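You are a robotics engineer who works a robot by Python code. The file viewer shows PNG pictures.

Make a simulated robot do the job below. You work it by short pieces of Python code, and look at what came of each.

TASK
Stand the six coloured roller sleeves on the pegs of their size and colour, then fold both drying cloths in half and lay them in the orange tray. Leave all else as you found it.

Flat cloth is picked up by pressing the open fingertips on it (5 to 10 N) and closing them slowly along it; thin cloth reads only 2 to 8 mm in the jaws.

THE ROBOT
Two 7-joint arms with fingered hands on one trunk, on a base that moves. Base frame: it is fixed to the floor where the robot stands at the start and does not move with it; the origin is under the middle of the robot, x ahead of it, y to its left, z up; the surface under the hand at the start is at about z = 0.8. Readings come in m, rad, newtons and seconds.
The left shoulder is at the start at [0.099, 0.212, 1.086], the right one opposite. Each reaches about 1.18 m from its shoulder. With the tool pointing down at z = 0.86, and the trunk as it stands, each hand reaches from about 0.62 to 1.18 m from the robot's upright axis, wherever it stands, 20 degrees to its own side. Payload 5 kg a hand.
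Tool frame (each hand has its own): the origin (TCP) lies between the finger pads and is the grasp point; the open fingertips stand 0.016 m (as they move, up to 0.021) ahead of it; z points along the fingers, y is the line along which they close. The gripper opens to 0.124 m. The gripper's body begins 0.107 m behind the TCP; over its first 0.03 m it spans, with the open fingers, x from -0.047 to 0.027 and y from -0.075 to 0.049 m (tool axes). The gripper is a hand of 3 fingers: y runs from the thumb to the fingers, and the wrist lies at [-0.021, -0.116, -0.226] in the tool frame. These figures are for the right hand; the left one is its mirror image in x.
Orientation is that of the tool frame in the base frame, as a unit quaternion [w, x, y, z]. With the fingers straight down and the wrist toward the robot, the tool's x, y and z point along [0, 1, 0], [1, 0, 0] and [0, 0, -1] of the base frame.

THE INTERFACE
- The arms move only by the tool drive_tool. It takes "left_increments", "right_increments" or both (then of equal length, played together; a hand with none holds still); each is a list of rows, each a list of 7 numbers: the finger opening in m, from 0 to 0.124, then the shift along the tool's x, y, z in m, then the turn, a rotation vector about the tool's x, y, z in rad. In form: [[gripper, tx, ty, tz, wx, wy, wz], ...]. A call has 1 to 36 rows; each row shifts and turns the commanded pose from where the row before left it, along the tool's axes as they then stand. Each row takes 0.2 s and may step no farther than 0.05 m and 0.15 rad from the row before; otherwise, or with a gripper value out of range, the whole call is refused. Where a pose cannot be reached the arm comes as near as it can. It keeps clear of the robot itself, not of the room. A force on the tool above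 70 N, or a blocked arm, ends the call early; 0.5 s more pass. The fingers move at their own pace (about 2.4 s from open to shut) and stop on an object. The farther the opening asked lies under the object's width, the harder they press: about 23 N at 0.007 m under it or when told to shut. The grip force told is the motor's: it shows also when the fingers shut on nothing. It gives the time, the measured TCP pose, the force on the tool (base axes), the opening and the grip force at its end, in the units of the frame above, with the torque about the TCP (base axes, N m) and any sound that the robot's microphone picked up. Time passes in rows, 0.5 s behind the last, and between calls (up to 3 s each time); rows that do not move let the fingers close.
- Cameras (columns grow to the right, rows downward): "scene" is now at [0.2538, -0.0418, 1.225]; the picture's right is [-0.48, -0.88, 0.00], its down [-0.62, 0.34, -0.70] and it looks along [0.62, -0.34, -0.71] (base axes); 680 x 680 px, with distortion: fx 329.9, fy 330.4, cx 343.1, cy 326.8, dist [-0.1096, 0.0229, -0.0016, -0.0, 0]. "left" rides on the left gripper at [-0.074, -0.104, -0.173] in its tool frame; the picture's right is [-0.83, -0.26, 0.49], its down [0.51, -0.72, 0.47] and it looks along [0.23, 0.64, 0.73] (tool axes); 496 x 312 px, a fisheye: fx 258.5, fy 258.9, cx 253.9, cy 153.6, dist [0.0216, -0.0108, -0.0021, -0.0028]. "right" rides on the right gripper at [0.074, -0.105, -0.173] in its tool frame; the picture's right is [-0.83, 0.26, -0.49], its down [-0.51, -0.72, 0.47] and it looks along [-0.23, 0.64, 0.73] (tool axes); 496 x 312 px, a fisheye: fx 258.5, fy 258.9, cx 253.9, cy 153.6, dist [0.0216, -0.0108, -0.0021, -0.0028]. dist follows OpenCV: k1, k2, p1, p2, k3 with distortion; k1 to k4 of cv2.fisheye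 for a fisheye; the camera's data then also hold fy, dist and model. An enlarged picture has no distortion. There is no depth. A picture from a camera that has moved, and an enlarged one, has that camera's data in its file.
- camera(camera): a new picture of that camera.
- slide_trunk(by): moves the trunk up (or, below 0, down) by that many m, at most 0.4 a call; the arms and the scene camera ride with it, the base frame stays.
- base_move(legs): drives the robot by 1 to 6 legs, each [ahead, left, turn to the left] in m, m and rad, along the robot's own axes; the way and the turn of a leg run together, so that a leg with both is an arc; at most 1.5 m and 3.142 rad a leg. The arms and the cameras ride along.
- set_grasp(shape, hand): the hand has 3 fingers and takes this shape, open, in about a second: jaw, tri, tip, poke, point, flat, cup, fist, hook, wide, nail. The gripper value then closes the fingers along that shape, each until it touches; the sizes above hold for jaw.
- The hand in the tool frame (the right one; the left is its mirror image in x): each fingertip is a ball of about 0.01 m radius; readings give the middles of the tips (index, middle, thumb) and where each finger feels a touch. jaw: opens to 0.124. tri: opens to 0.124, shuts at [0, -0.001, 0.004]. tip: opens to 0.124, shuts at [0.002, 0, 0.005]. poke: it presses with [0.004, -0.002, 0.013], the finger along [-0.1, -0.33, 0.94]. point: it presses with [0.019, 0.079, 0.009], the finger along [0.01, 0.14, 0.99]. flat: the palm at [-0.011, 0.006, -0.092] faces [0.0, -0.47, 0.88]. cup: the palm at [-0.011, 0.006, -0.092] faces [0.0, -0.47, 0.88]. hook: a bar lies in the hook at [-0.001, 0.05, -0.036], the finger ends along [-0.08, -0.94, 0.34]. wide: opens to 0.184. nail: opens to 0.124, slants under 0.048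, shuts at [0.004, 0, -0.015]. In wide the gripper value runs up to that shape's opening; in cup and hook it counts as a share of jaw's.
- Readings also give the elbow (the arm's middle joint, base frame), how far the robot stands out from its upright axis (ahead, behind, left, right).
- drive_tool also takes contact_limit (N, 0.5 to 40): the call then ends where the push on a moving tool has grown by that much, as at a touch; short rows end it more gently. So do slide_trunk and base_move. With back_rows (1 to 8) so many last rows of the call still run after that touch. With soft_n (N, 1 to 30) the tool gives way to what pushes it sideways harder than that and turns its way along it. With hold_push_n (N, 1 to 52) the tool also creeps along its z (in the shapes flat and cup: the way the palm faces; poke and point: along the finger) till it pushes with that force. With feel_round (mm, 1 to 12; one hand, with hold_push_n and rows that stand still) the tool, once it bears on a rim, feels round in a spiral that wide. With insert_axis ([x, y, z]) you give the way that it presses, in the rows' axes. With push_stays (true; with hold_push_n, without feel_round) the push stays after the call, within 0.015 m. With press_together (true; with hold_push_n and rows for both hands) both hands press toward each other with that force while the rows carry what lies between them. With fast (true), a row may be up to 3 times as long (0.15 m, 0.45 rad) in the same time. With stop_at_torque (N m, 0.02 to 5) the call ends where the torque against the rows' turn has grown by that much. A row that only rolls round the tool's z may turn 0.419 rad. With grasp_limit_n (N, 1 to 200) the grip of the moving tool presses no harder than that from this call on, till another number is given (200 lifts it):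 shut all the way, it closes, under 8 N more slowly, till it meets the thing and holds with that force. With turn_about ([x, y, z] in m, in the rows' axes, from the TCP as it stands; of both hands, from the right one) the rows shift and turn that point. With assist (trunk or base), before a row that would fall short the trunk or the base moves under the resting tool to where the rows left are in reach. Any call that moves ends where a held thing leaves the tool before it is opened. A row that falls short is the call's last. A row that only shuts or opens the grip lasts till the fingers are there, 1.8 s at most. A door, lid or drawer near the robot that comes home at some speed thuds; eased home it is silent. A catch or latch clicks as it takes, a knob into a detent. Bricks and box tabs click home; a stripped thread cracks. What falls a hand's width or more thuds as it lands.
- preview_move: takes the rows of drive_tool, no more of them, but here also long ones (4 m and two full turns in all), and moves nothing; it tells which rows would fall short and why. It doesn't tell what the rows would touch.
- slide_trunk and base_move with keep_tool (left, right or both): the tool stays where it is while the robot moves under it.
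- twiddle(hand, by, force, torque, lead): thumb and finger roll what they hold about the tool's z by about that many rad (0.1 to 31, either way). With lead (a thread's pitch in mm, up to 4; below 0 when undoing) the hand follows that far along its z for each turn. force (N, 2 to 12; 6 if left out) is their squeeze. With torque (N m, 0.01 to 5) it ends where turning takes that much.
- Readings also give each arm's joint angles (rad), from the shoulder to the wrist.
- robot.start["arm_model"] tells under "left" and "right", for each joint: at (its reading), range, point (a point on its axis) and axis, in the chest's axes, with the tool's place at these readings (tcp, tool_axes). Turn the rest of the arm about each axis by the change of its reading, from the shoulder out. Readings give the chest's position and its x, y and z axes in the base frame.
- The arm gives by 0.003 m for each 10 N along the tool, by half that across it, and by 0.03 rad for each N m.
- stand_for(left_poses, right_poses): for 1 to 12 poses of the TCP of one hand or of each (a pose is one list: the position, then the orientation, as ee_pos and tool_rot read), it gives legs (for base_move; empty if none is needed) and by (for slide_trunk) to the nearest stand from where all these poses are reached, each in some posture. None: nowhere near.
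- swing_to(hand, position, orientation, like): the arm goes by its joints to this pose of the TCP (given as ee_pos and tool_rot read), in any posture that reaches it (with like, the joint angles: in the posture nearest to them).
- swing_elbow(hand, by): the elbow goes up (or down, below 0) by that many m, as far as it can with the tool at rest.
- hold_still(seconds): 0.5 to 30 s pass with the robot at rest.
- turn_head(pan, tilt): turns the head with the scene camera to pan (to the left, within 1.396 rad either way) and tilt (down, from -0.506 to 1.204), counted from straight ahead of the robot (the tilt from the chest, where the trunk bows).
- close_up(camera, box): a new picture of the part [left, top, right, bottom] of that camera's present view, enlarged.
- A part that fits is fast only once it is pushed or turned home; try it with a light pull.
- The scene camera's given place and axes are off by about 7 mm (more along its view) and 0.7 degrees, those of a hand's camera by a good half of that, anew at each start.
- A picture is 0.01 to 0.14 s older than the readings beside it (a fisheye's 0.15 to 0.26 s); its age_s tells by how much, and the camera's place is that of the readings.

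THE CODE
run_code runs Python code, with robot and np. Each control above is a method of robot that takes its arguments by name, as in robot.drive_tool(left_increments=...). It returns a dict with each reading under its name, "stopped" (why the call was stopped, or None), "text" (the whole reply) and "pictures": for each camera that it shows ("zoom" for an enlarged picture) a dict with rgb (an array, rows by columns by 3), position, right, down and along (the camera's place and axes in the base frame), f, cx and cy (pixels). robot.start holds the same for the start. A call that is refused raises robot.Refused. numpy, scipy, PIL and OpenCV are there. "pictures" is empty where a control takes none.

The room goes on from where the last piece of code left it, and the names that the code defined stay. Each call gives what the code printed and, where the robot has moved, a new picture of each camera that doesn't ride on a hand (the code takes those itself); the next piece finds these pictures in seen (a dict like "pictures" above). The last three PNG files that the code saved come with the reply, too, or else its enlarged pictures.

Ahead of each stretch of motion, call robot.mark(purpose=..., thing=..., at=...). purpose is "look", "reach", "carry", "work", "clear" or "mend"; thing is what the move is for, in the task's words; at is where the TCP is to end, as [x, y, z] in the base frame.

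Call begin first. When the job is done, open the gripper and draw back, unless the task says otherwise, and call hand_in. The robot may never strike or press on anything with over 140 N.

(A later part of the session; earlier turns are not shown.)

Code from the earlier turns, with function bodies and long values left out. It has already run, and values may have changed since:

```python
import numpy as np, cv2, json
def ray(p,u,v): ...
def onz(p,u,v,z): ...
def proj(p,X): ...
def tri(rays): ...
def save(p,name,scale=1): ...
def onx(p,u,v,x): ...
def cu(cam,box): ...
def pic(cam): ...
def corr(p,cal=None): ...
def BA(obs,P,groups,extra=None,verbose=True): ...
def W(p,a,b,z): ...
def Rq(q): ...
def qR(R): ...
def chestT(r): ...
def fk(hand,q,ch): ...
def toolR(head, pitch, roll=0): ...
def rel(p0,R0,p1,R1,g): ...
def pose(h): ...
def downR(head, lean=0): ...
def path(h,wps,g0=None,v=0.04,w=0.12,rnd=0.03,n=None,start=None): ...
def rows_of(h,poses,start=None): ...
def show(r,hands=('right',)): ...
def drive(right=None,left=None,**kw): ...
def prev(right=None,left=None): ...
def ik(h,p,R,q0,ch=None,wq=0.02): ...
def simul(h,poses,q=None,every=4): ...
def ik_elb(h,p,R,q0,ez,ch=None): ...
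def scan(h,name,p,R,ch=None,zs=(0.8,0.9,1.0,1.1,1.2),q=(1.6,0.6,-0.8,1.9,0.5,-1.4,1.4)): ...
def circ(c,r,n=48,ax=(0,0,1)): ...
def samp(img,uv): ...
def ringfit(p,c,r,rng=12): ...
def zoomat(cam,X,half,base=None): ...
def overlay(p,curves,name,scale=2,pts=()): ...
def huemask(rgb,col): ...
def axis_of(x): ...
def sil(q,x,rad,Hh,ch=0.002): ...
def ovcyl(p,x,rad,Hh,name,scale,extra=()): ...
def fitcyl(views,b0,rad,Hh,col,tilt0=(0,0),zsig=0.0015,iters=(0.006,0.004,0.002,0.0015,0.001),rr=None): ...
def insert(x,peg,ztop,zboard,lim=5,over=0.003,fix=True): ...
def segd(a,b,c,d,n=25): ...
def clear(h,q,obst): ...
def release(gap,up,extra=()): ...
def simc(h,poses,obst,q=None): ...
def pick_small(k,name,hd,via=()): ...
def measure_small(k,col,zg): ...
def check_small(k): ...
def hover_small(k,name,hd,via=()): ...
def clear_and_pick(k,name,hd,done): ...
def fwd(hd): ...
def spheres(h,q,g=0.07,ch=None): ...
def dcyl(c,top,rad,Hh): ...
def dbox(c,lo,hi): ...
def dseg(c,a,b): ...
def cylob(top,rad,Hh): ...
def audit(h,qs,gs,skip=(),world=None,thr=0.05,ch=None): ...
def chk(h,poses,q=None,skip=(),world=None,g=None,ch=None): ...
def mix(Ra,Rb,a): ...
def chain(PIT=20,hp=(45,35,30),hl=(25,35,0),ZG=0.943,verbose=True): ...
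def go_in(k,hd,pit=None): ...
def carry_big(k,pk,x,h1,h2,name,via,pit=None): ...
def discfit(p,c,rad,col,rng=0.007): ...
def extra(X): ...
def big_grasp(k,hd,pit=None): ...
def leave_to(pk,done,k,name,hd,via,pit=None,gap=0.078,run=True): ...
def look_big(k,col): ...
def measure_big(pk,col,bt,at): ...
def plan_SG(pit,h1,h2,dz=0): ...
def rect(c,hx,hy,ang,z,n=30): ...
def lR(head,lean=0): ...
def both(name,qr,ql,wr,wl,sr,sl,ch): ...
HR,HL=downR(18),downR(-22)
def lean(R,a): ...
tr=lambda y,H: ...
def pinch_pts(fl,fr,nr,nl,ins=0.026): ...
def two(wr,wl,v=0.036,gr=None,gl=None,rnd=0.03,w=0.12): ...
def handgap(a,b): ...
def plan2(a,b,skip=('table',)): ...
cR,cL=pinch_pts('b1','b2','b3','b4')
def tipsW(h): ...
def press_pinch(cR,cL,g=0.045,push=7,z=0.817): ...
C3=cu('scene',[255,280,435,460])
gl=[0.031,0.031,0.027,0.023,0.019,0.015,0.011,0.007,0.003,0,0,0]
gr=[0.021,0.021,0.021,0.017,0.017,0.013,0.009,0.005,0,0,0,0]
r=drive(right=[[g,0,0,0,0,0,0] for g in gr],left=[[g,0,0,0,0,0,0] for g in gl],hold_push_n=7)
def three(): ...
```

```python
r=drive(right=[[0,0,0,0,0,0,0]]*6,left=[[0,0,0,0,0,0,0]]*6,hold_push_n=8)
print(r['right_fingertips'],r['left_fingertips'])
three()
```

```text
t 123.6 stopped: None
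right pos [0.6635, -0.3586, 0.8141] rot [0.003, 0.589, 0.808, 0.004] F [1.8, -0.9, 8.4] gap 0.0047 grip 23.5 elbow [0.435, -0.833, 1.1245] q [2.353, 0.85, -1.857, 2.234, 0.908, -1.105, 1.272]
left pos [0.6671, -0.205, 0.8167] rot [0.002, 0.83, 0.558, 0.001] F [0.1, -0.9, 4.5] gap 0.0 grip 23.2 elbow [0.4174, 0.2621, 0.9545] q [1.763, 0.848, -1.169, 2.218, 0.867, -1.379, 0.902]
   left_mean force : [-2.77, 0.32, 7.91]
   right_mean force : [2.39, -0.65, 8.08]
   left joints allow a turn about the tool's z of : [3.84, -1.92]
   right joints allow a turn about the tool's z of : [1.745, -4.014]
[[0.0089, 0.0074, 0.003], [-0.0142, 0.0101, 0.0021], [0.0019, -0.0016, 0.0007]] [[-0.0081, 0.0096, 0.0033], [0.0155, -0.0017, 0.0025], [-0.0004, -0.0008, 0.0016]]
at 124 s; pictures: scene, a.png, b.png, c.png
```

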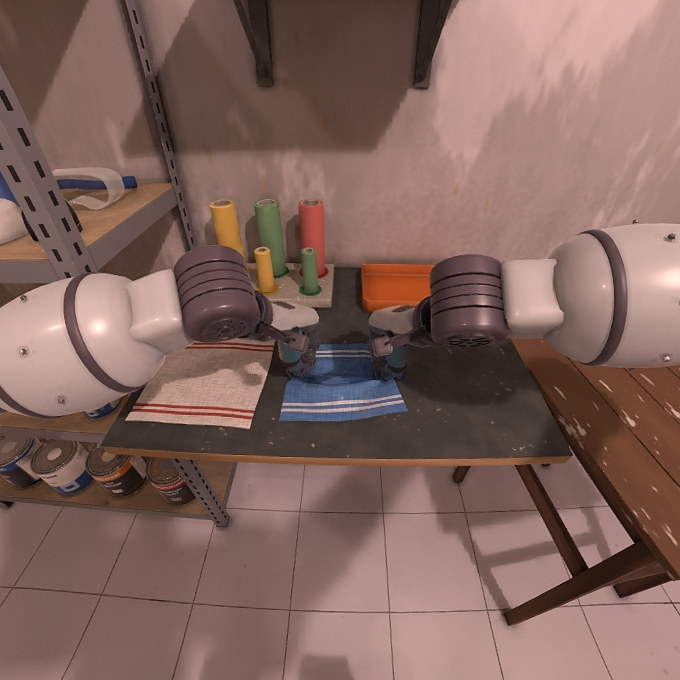

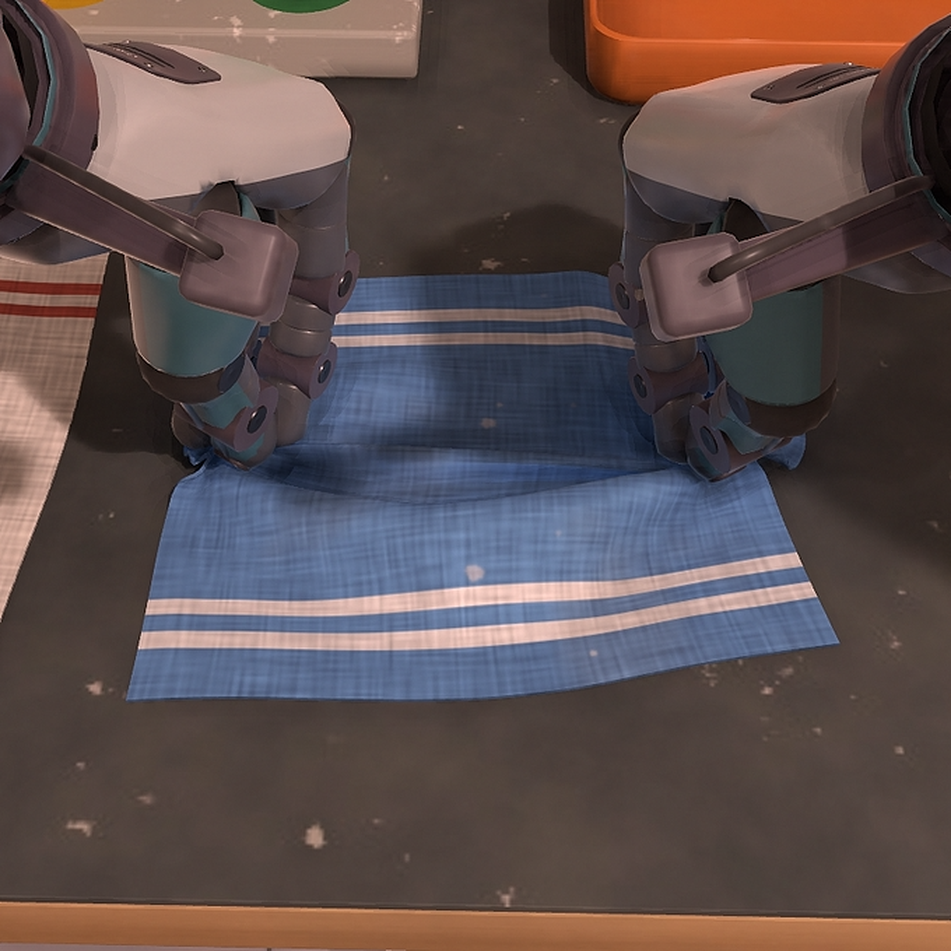

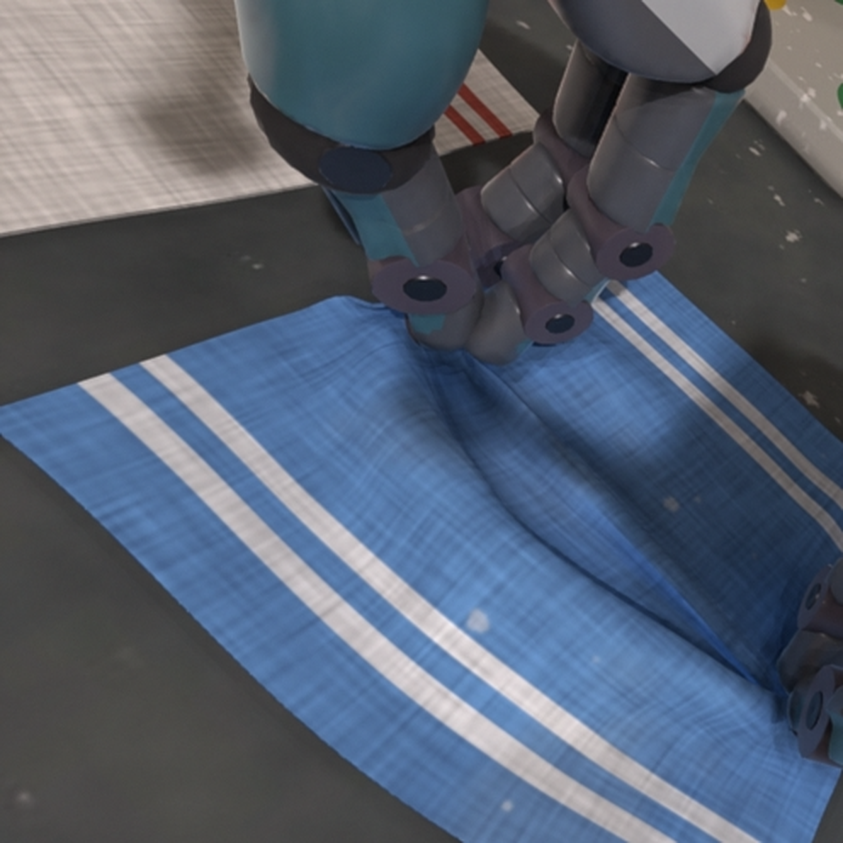

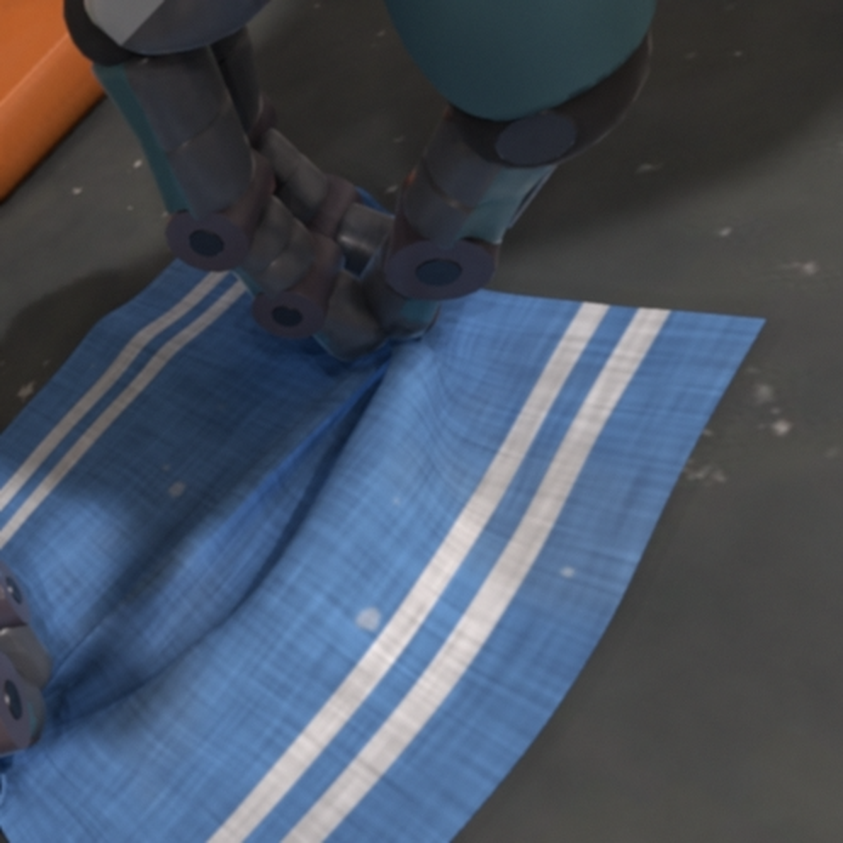

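```python
def mv2(d,v=0.012,rot=None,gap=0,spread=0,**kw):
    (pr,Rr_),(pl_,Rl_)=pose('right'),pose('left');u=(pl_-pr)/np.linalg.norm(pl_-pr)*spread/2
    a,b=two([(pr+d-u,Rr_,gap)],[(pl_+d+u,Rl_,gap)],v=v,gr=gap,gl=gap)
    return drive(right=rows_of('right',a),left=rows_of('left',b),**kw)
robot.mark(purpose='work',thing='blue drying cloth: lift by the middle line so it folds in half',at=[0.663,-0.359,0.93])
r=mv2(np.array([0,0,0.05]),v=0.01)
three()
```

```text
t 125.8 stopped: None
right pos [0.6627, -0.3573, 0.8606] rot [0.002, 0.588, 0.809, 0.003] F [-0.2, 0.3, -0.5] gap 0.0039 grip 23.8 elbow [0.4299, -0.8341, 1.1498] q [2.407, 0.855, -1.812, 2.238, 1.011, -1.138, 1.227]
left pos [0.6672, -0.2049, 0.8636] rot [0.002, 0.83, 0.558, 0.001] F [0.1, -0.3, -0.8] gap 0.0 grip 23.0 elbow [0.4244, 0.2603, 0.97] q [1.815, 0.84, -1.122, 2.224, 0.946, -1.438, 0.894]
   left joints allow a turn about the tool's z of : [3.84, -1.92]
   right joints allow a turn about the tool's z of : [1.92, -4.014]
at 127 s; pictures: scene, a.png, b.png, c.png
```

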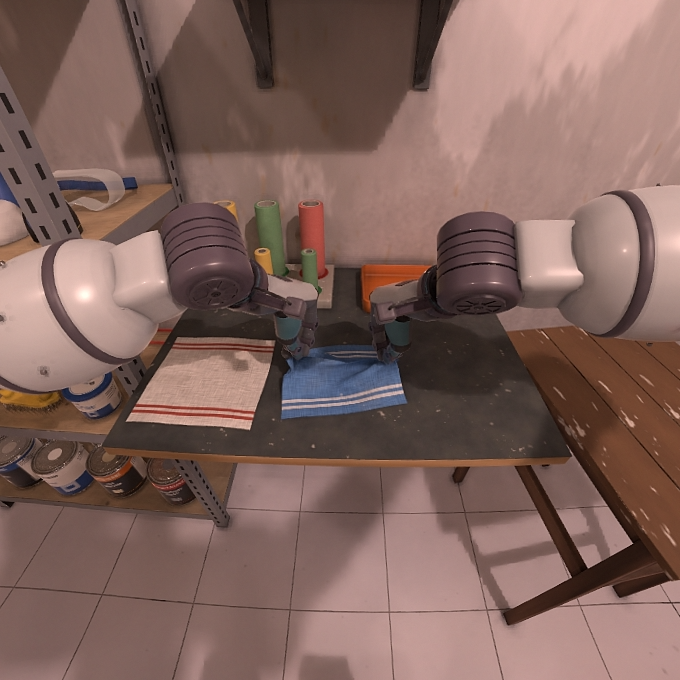

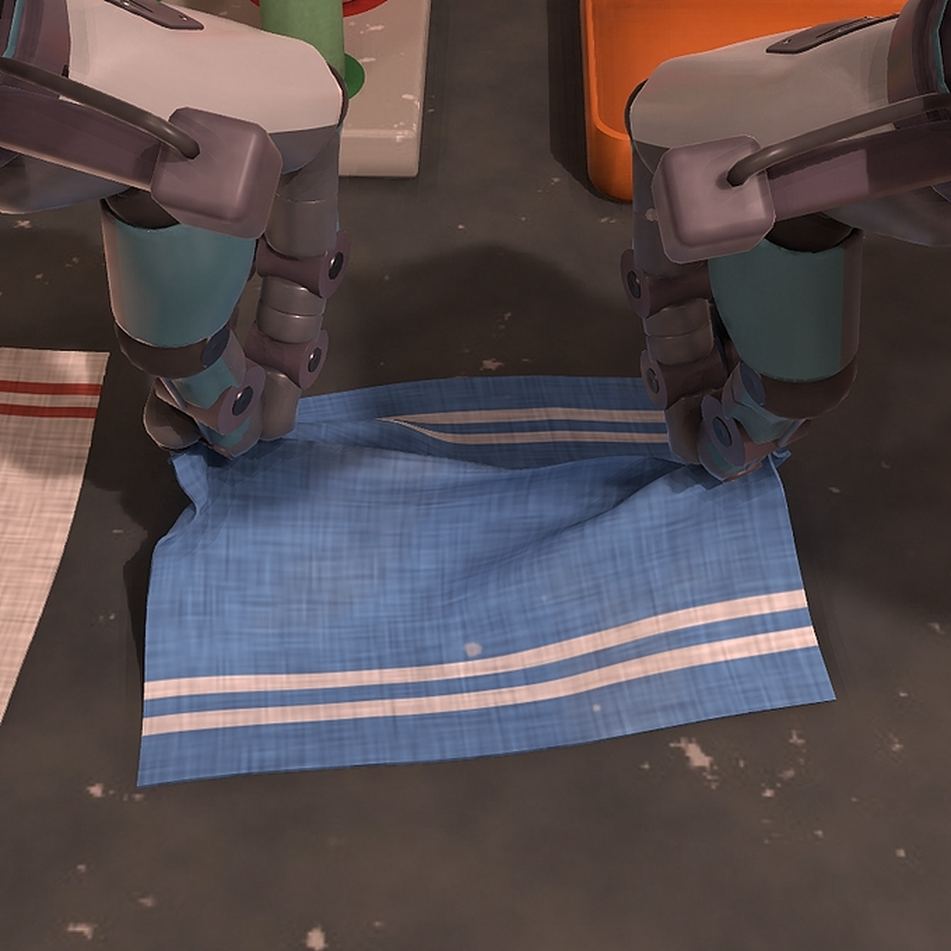

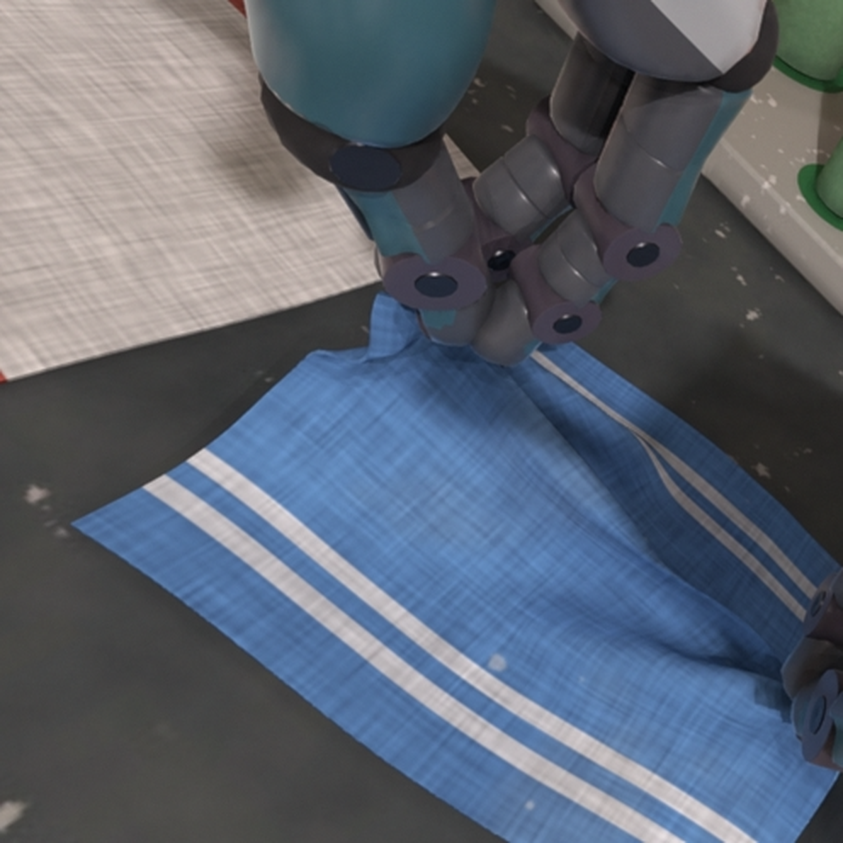

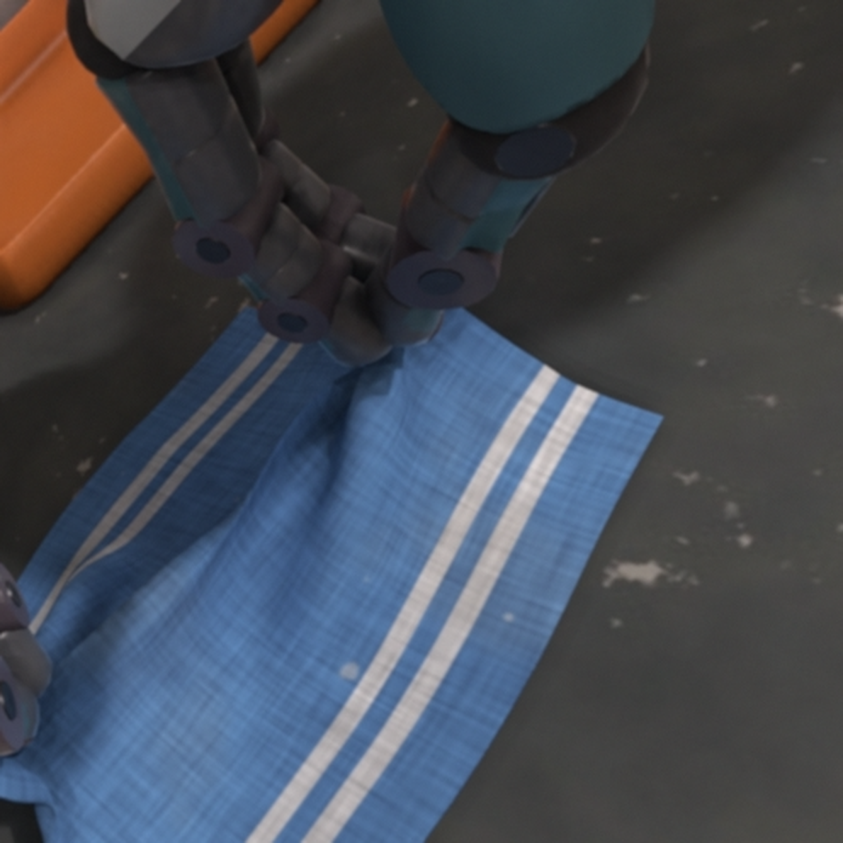

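```python
r=mv2(np.array([0,0,0.08]),v=0.018,spread=0.006)
three()
```

```text
t 132.2 stopped: None
right pos [0.6626, -0.3617, 0.9408] rot [0.002, 0.588, 0.809, 0.003] F [-0.4, 0.8, 0.1] gap 0.0028 grip 23.2 elbow [0.4188, -0.8343, 1.1852] q [2.531, 0.867, -1.749, 2.224, 1.196, -1.187, 1.148]
left pos [0.6683, -0.2021, 0.9439] rot [0.002, 0.83, 0.558, 0.0] F [-0.2, -1.2, -0.6] gap 0.0 grip 22.8 elbow [0.4418, 0.2587, 1.0115] q [1.937, 0.82, -1.052, 2.206, 1.093, -1.532, 0.878]
   left joints allow a turn about the tool's z of : [3.84, -2.094]
   right joints allow a turn about the tool's z of : [2.269, -3.84]
at 132 s; pictures: scene, a.png, b.png, c.png
```

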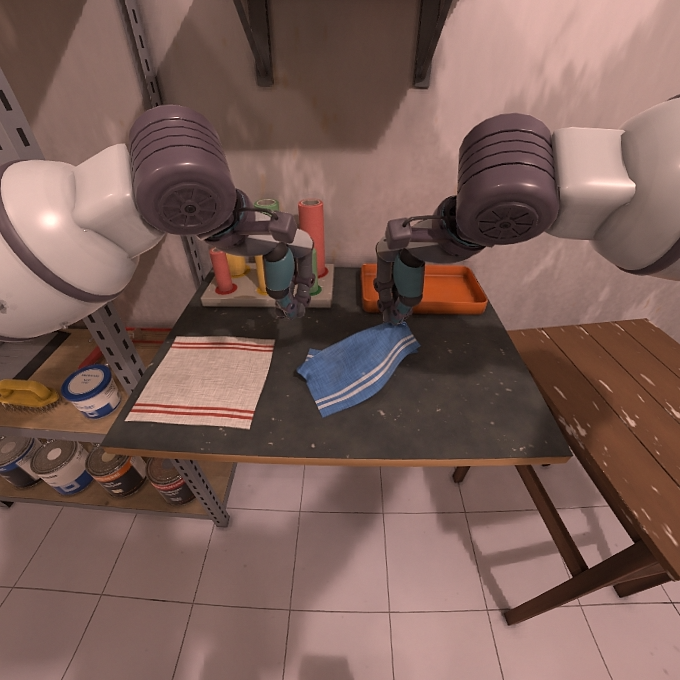

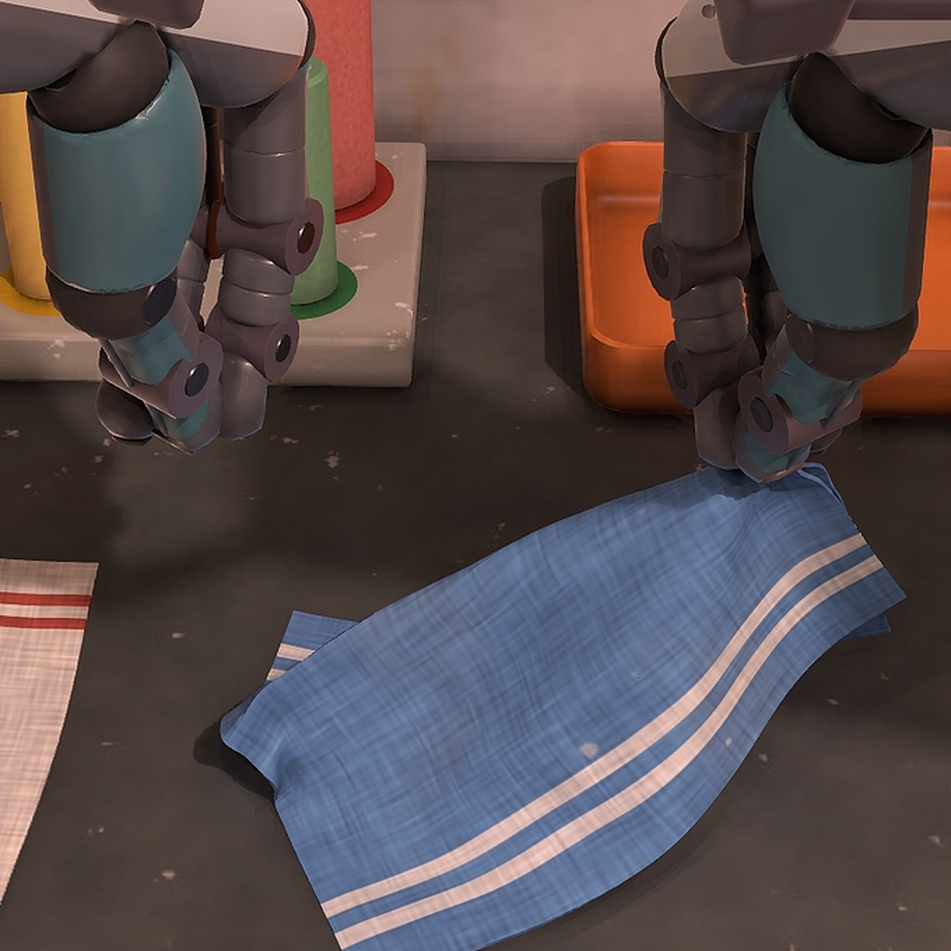

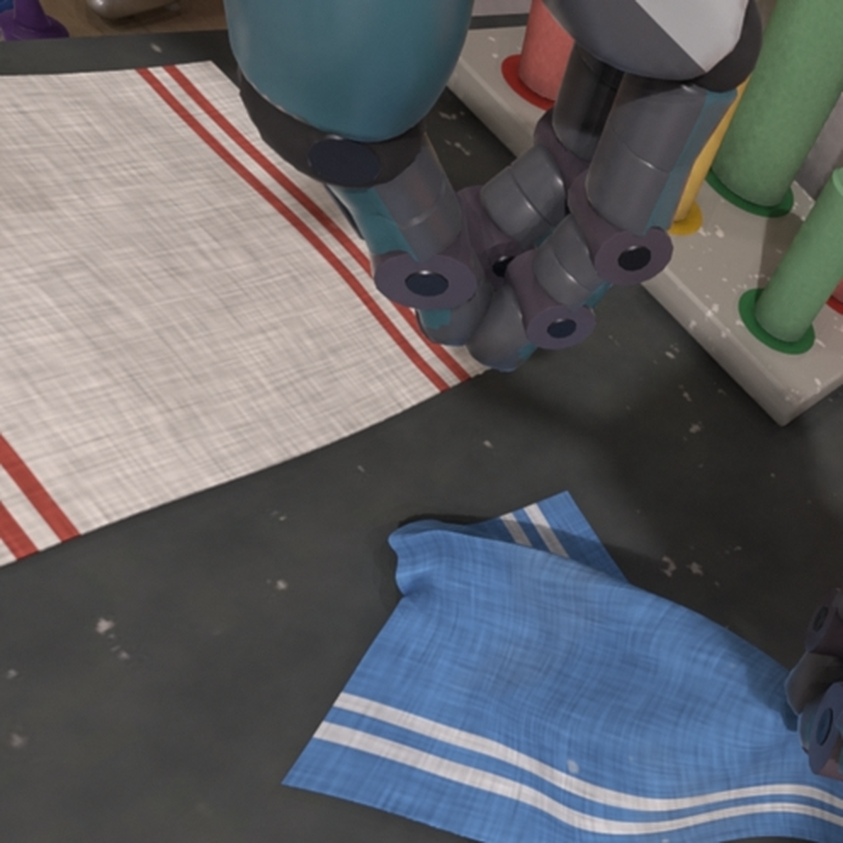

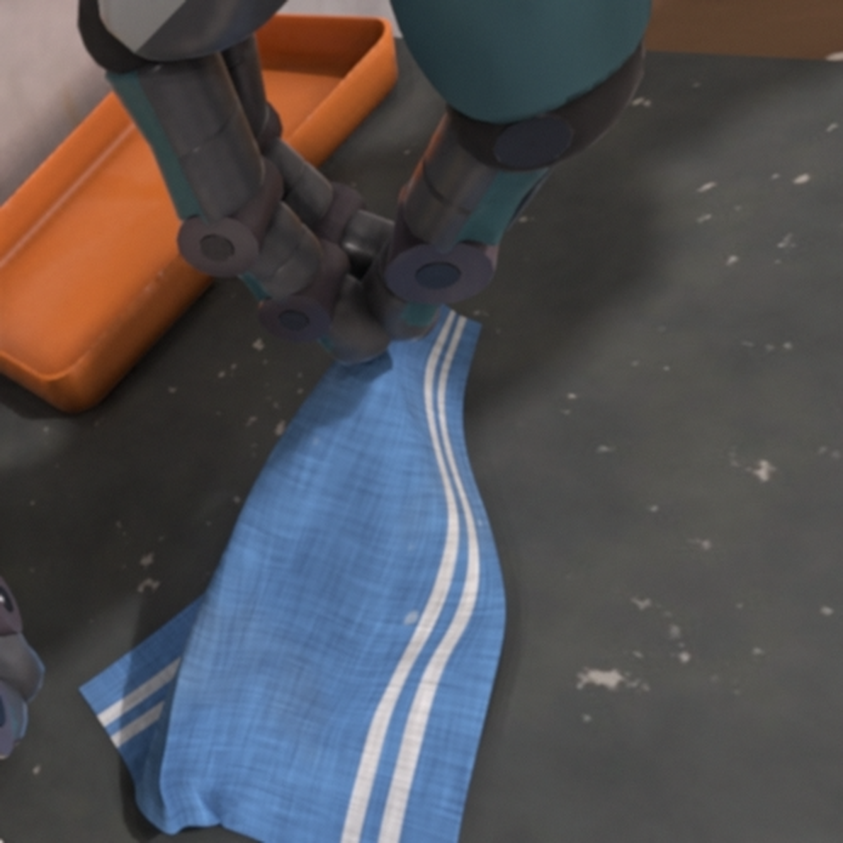

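```python
V={}
def three(ts=None,tr=None,tl=None,hs=85,hh=100):
    pr,pl_=pose('right')[0],pose('left')[0]
    V['s']=zoomat('scene',(pr+pl_)/2-[0,0,0.02] if ts is None else ts,hs)
    V['r']=zoomat('right',pl_*0.75+pr*0.25-[0,0,0.03] if tr is None else tr,hh)
    V['l']=zoomat('left',pr*0.75+pl_*0.25-[0,0,0.03] if tl is None else tl,hh)
    save(V['s'],'a.png',1.5);save(V['r'],'b.png',2);save(V['l'],'c.png',2)
def T3(**k):
    sc={'s':1.5,'r':2,'l':2};X,e=tri([ray(corr(V[n]),(u+.5)/sc[n]-.5,(v+.5)/sc[n]-.5) for n,(u,v) in k.items()]);return X,np.round(np.array(e)*1000,1)
t=np.array([0.66,-0.28,0.84]);three(t,t,t,80,115)
```

```text
at 132 s; pictures: a.png, b.png, c.png
```

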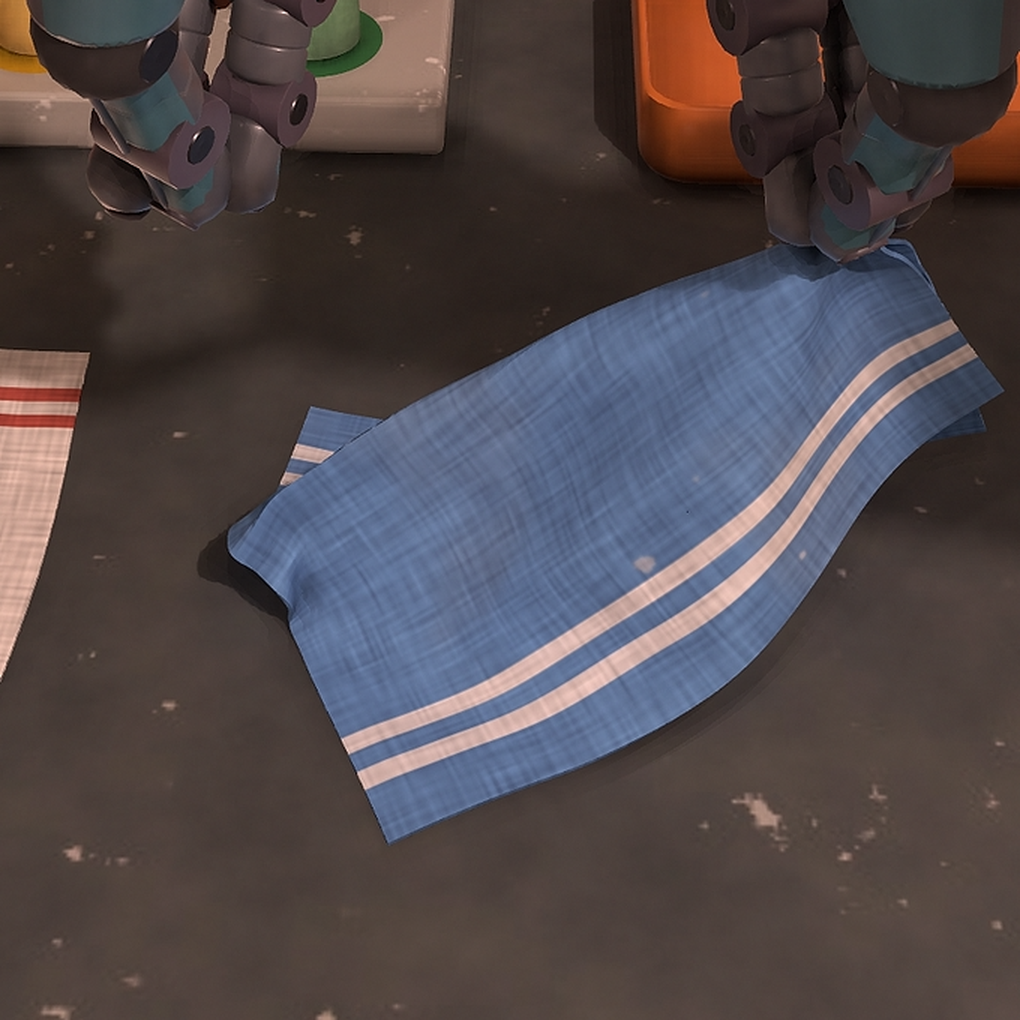

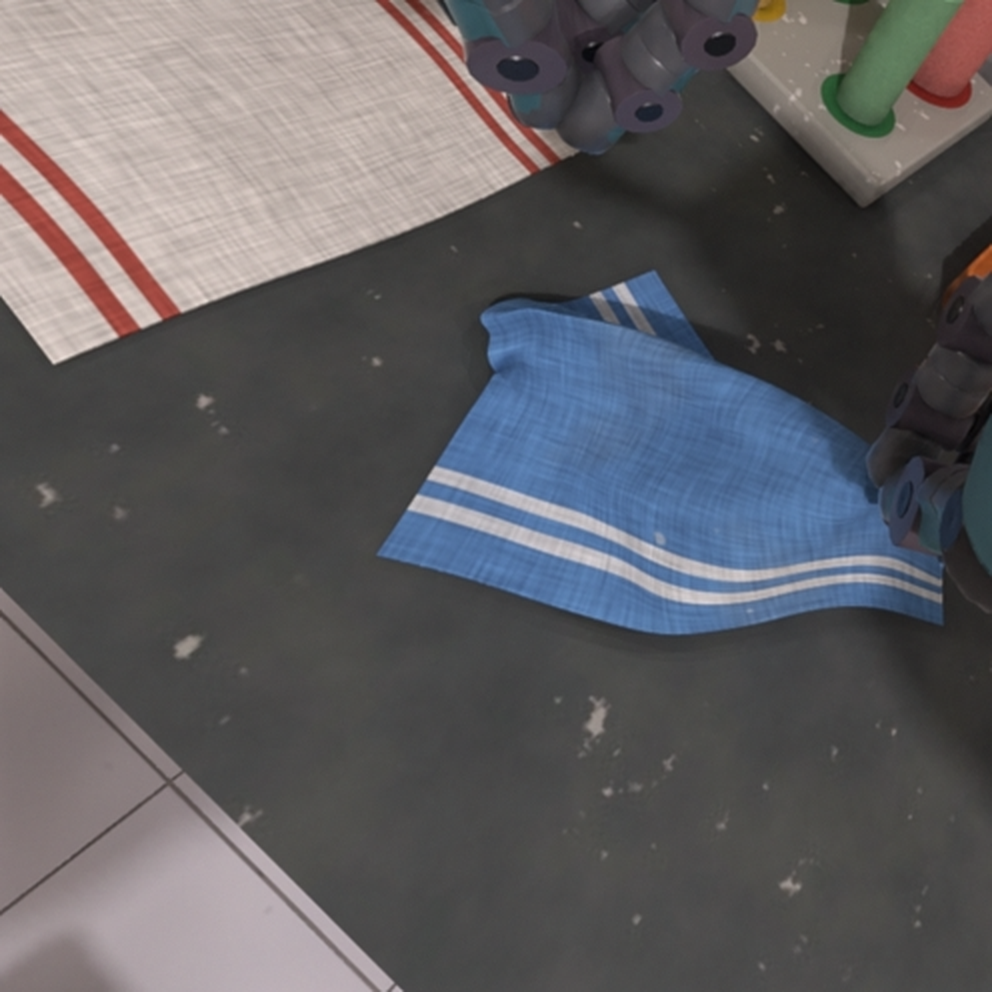

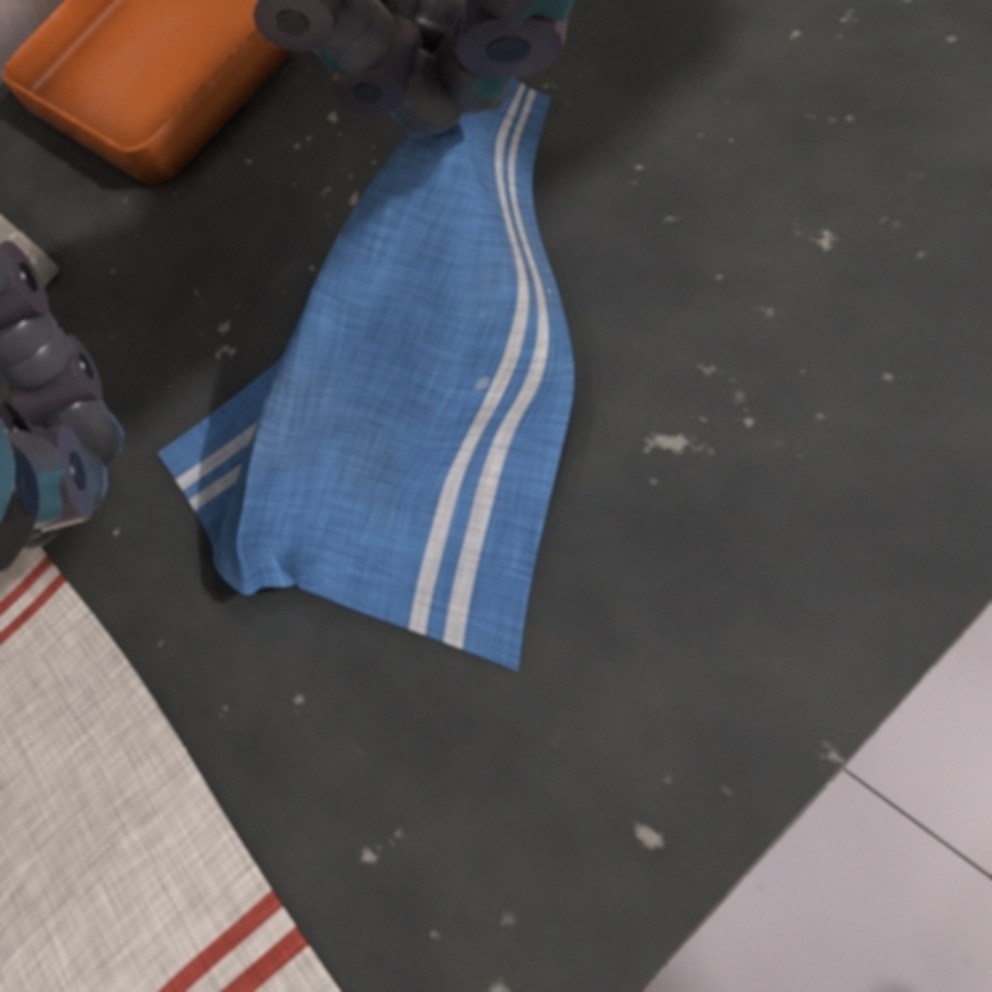

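```python
print('near-left',T3(s=(388,842),r=(377,555),l=(519,671)))
print('far-left',T3(s=(310,407),r=(655,270),l=(158,454)))
print('ridge end',T3(s=(229,545),r=(481,318),l=(247,595)))
print('kink',T3(s=(290,620),r=(494,373),l=(297,586)))
print('near-right',T3(s=(1003,391),r=(943,625),l=(550,97)))
print('speck',T3(s=(645,563),r=(659,538),l=(482,383)))
# ridge: silhouettes of the two hand views / scene
def rays(n,uvs):
    sc={'s':1.5,'r':2,'l':2}[n];return [ray(corr(V[n]),(u+.5)/sc-.5,(v+.5)/sc-.5) for u,v in uvs]
for o,d in rays('s',[(232,528),(282,488),(382,420),(480,367),(600,308),(700,272)]):
    print([np.round(o+d*(xx-o[0])/d[0],3) for xx in(0.67,0.68,0.69)])
for o,d in rays('l',[(237,550),(243,480),(257,420),(282,360),(310,290),(360,195)]):
    print('L',[np.round(o+d*(xx-o[0])/d[0],3) for xx in(0.67,0.68,0.69)])
```

```text
near-left (array([ 0.5825, -0.2498,  0.7998]), array([0.7, 0.6, 1.2]))
far-left (array([ 0.7446, -0.218 ,  0.7986]), array([0.6, 0.5, 1. ]))
ridge end (array([ 0.6567, -0.205 ,  0.8277]), array([1.3, 1.4, 0.7]))
kink (array([ 0.654, -0.219,  0.802]), array([0.4, 0.8, 1.2]))
near-right (array([ 0.678 , -0.4123,  0.8675]), array([1.2, 0.9, 2. ]))
speck (array([ 0.6379, -0.3152,  0.8429]), array([0.8, 1. , 1.8]))
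[array([ 0.67 , -0.203,  0.821]), array([ 0.68 , -0.201,  0.811]), array([ 0.69 , -0.199,  0.801])]
[array([ 0.67 , -0.218,  0.837]), array([ 0.68 , -0.216,  0.827]), array([ 0.69 , -0.215,  0.817])]
[array([ 0.67 , -0.246,  0.862]), array([ 0.68 , -0.245,  0.853]), array([ 0.69 , -0.244,  0.844])]
[array([ 0.67 , -0.272,  0.881]), array([ 0.68 , -0.272,  0.872]), array([ 0.69 , -0.272,  0.864])]
[array([ 0.67 , -0.302,  0.901]), array([ 0.68 , -0.303,  0.893]), array([ 0.69 , -0.304,  0.885])]
[array([ 0.67 , -0.327,  0.913]), array([ 0.68 , -0.328,  0.905]), array([ 0.69 , -0.329,  0.897])]
L [array([ 0.67 , -0.215,  0.832]), array([ 0.68 , -0.213,  0.809]), array([ 0.69 , -0.212,  0.787])]
L [array([ 0.67 , -0.236,  0.866]), array([ 0.68 , -0.236,  0.846]), array([ 0.69 , -0.236,  0.826])]
L [array([ 0.67 , -0.253,  0.887]), array([ 0.68 , -0.255,  0.869]), array([ 0.69 , -0.257,  0.851])]
L [array([ 0.67 , -0.272,  0.901]), array([ 0.68 , -0.275,  0.884]), array([ 0.69 , -0.278,  0.866])]
L [array([ 0.67 , -0.291,  0.916]), array([ 0.68 , -0.296,  0.9  ]), array([ 0.69 , -0.301,  0.884])]
L [array([ 0.67 , -0.319,  0.93 ]), array([ 0.68 , -0.326,  0.915]), array([ 0.69 , -0.333,  0.901])]
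at 132 s; pictures: none, as the robot has not moved
```

```python
tg=np.array([0.671,-0.238,0.836]);HL2=downR(-12)
p,R=pose('left')
pp=path('left',[(p+[0.002,-0.015,-0.015],mix(R,HL2,0.5),0.05),(tg+[0,0,0.06],HL2,0.05),(tg,HL2,0.05)],g0=0.05,v=0.016)
handgap([(pose('right')[0],pose('right')[1],0)]*len(pp),pp);prev(left=rows_of('left',pp))
robot.mark(purpose='mend',thing='blue drying cloth: grip the slipped left end of the fold',at=tg.tolist())
r=drive(left=rows_of('left',pp))
three(tg,tg,tg,60,70)
```

```text
between hands (0.005, 'cam', 'cam', 4)
every row is in reach
left fingertips at the last pose, as now bent (base frame): [[0.679, -0.248, 0.832], [0.67, -0.223, 0.836], [0.672, -0.238, 0.836]]
t 134.7 stopped: None
left pos [0.6709, -0.2369, 0.8339] rot [0.001, 0.777, 0.629, 0.0] F [0.1, 0.4, 0.5] gap 0.0502 grip 0.2 elbow [0.4559, 0.2258, 0.9571] q [1.822, 0.738, -1.201, 2.211, 0.808, -1.555, 1.122]
   left joints allow a turn about the tool's z of : [3.491, -1.047]
at 135 s; pictures: scene, a.png, b.png, c.png
```

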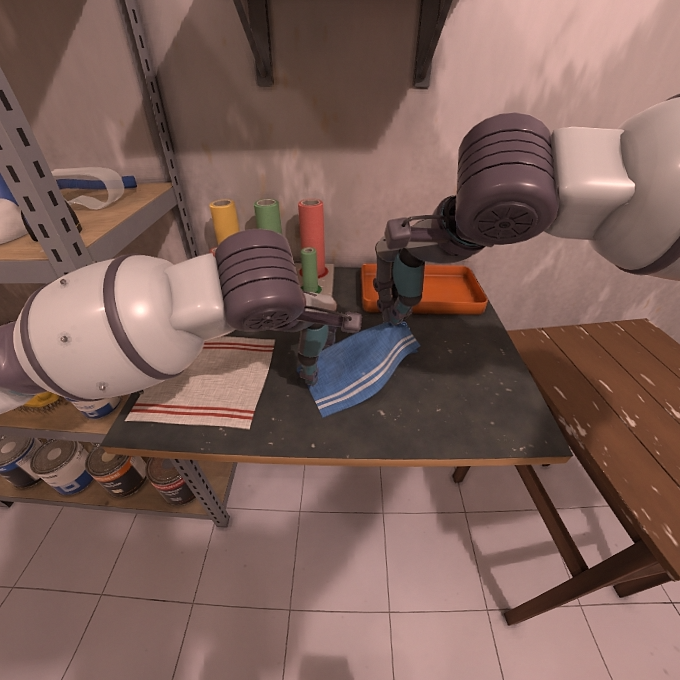

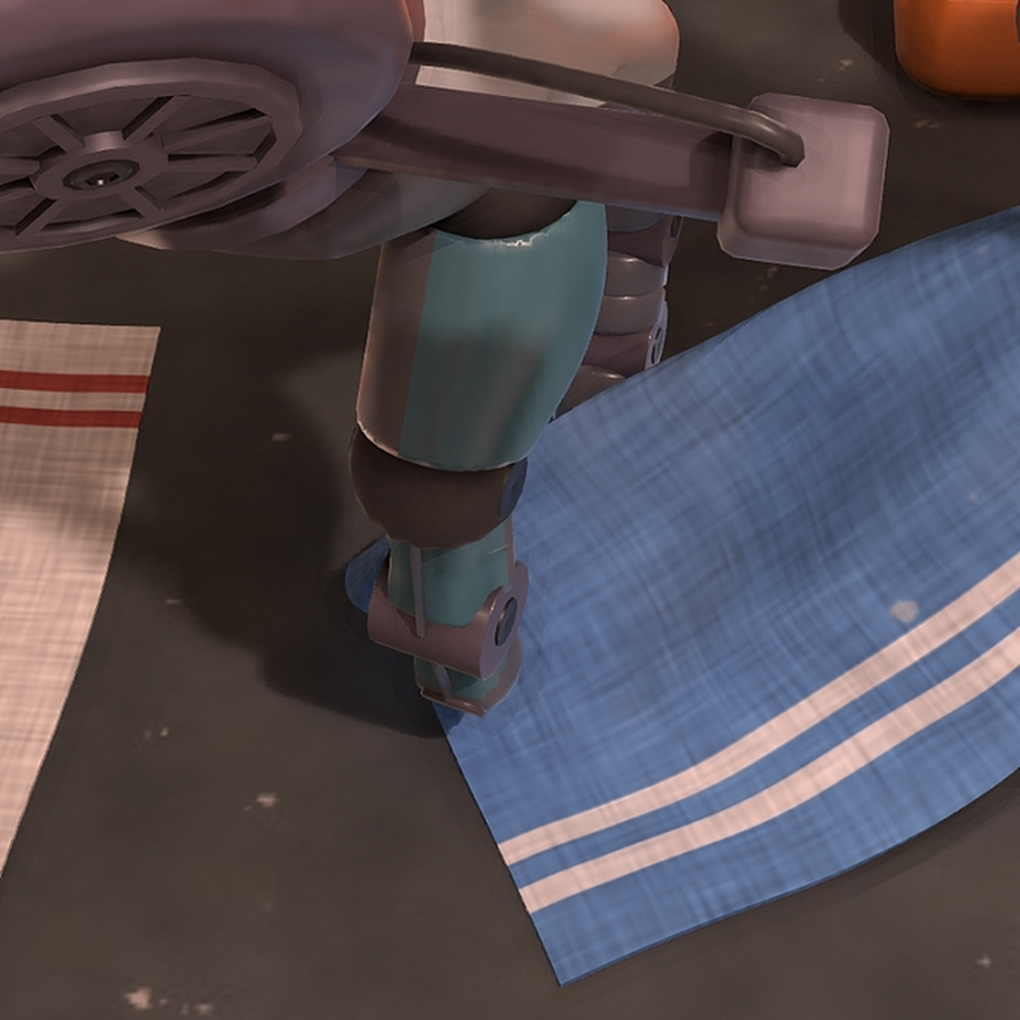

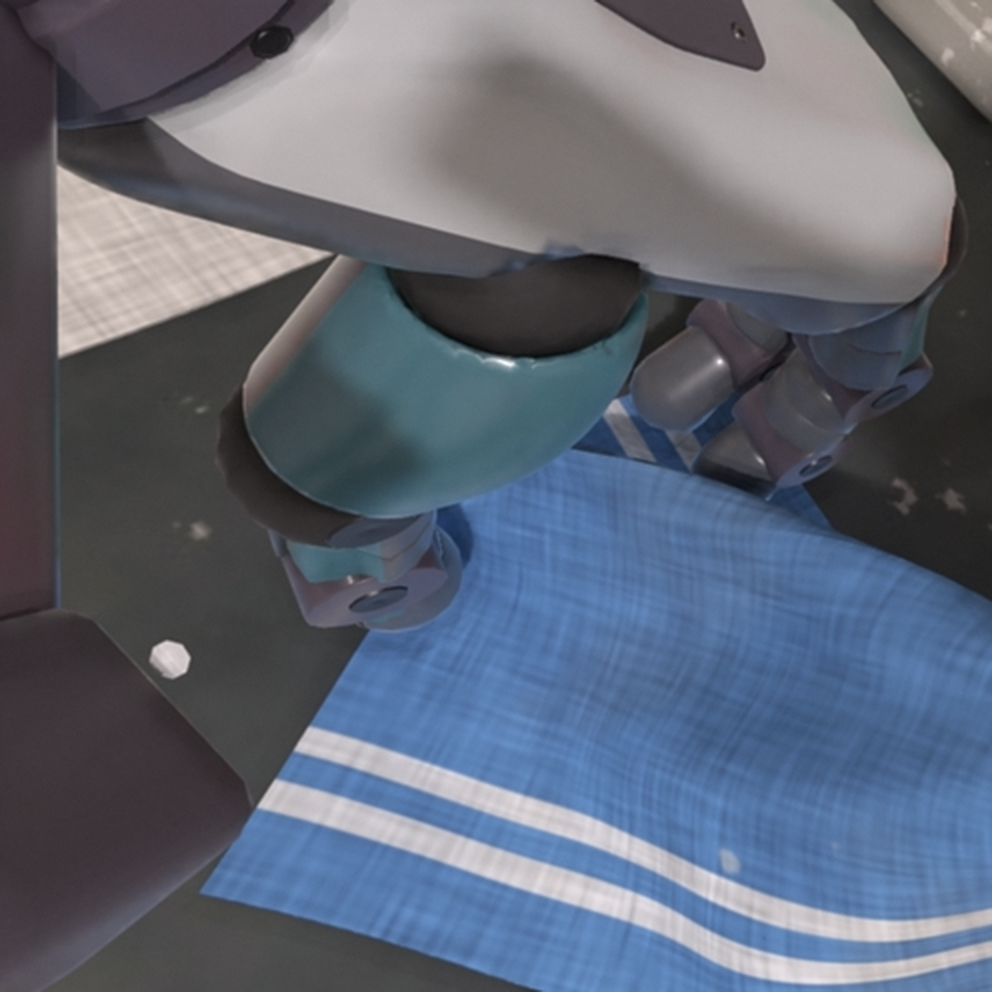

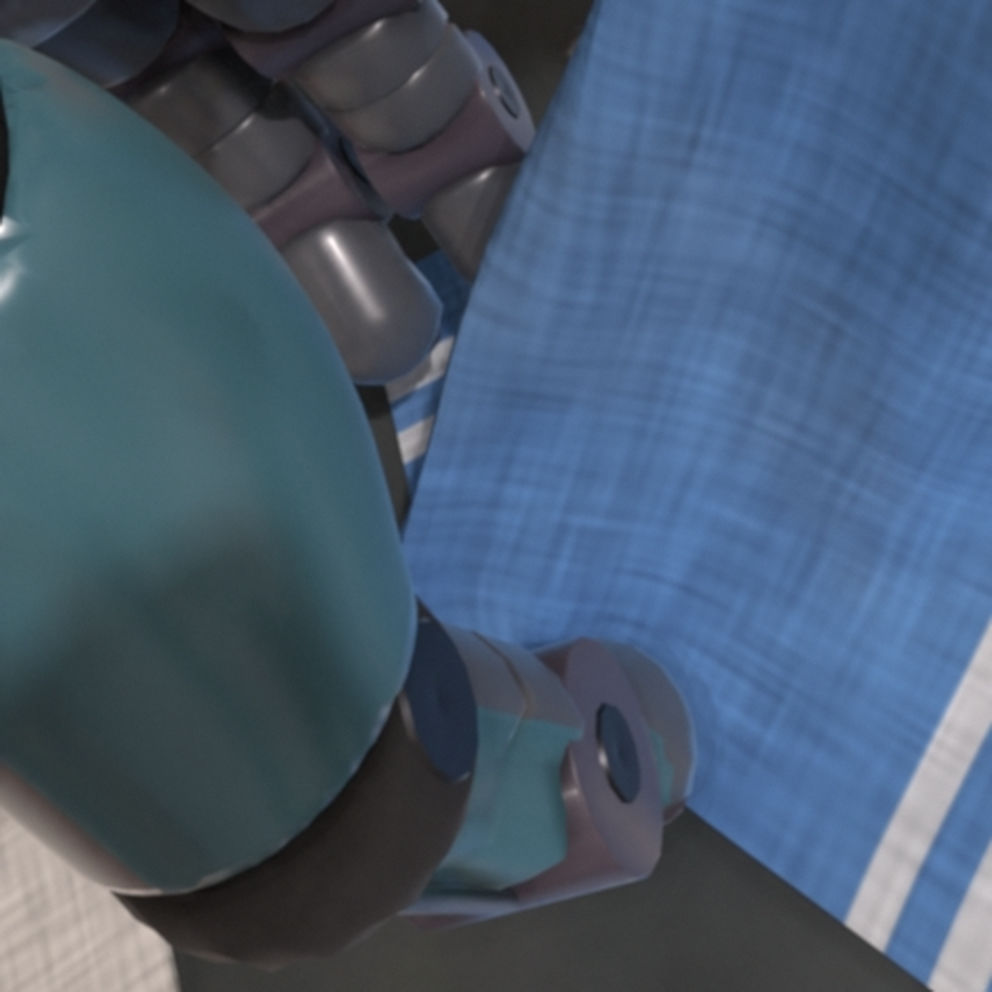

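```python
r=drive(left=[[0,0,0,0,0,0,0]]*2);print(r['left_fingertips'])
p,R=pose('left')
pp=path('left',[(p+[0,0.012,0.04],mix(R,HL,0.6),0),([0.667,-0.217,0.94],HL,0)],g0=0,v=0.016)
handgap([(pose('right')[0],pose('right')[1],0)]*len(pp),pp)
r=drive(left=rows_of('left',pp))
t=np.array([0.665,-0.285,0.89]);three(t,t,t,85,130)
```

```text
t 137.0 stopped: None
left pos [0.671, -0.2368, 0.8344] rot [0.001, 0.777, 0.629, 0.001] F [-0.5, -0.5, -0.2] gap 0.0001 grip 0.2 elbow [0.4559, 0.2258, 0.9571] q [1.822, 0.738, -1.201, 2.211, 0.808, -1.555, 1.124]
   left_mean force : [-0.05, 0.0, -0.08]
   right_mean force : [0.08, -0.04, -0.02]
   left joints allow a turn about the tool's z of : [3.491, -1.047]
[[-0.0092, 0.0037, 0.0049], [0.0159, 0.0072, 0.0054], [0.0003, -0.0154, 0.0039]]
  between hands (0.02, 'cam', 'cam', 6)
t 140.3 stopped: None
left pos [0.6664, -0.2176, 0.9406] rot [-0.001, 0.827, 0.562, 0.0] F [0.1, 0.3, 0.1] gap 0.0001 grip 23.1 elbow [0.4539, 0.2457, 1.0154] q [1.953, 0.789, -1.086, 2.204, 1.077, -1.545, 0.918]
   left joints allow a turn about the tool's z of : [3.84, -2.269]
at 141 s; pictures: scene, a.png, b.png, c.png
```

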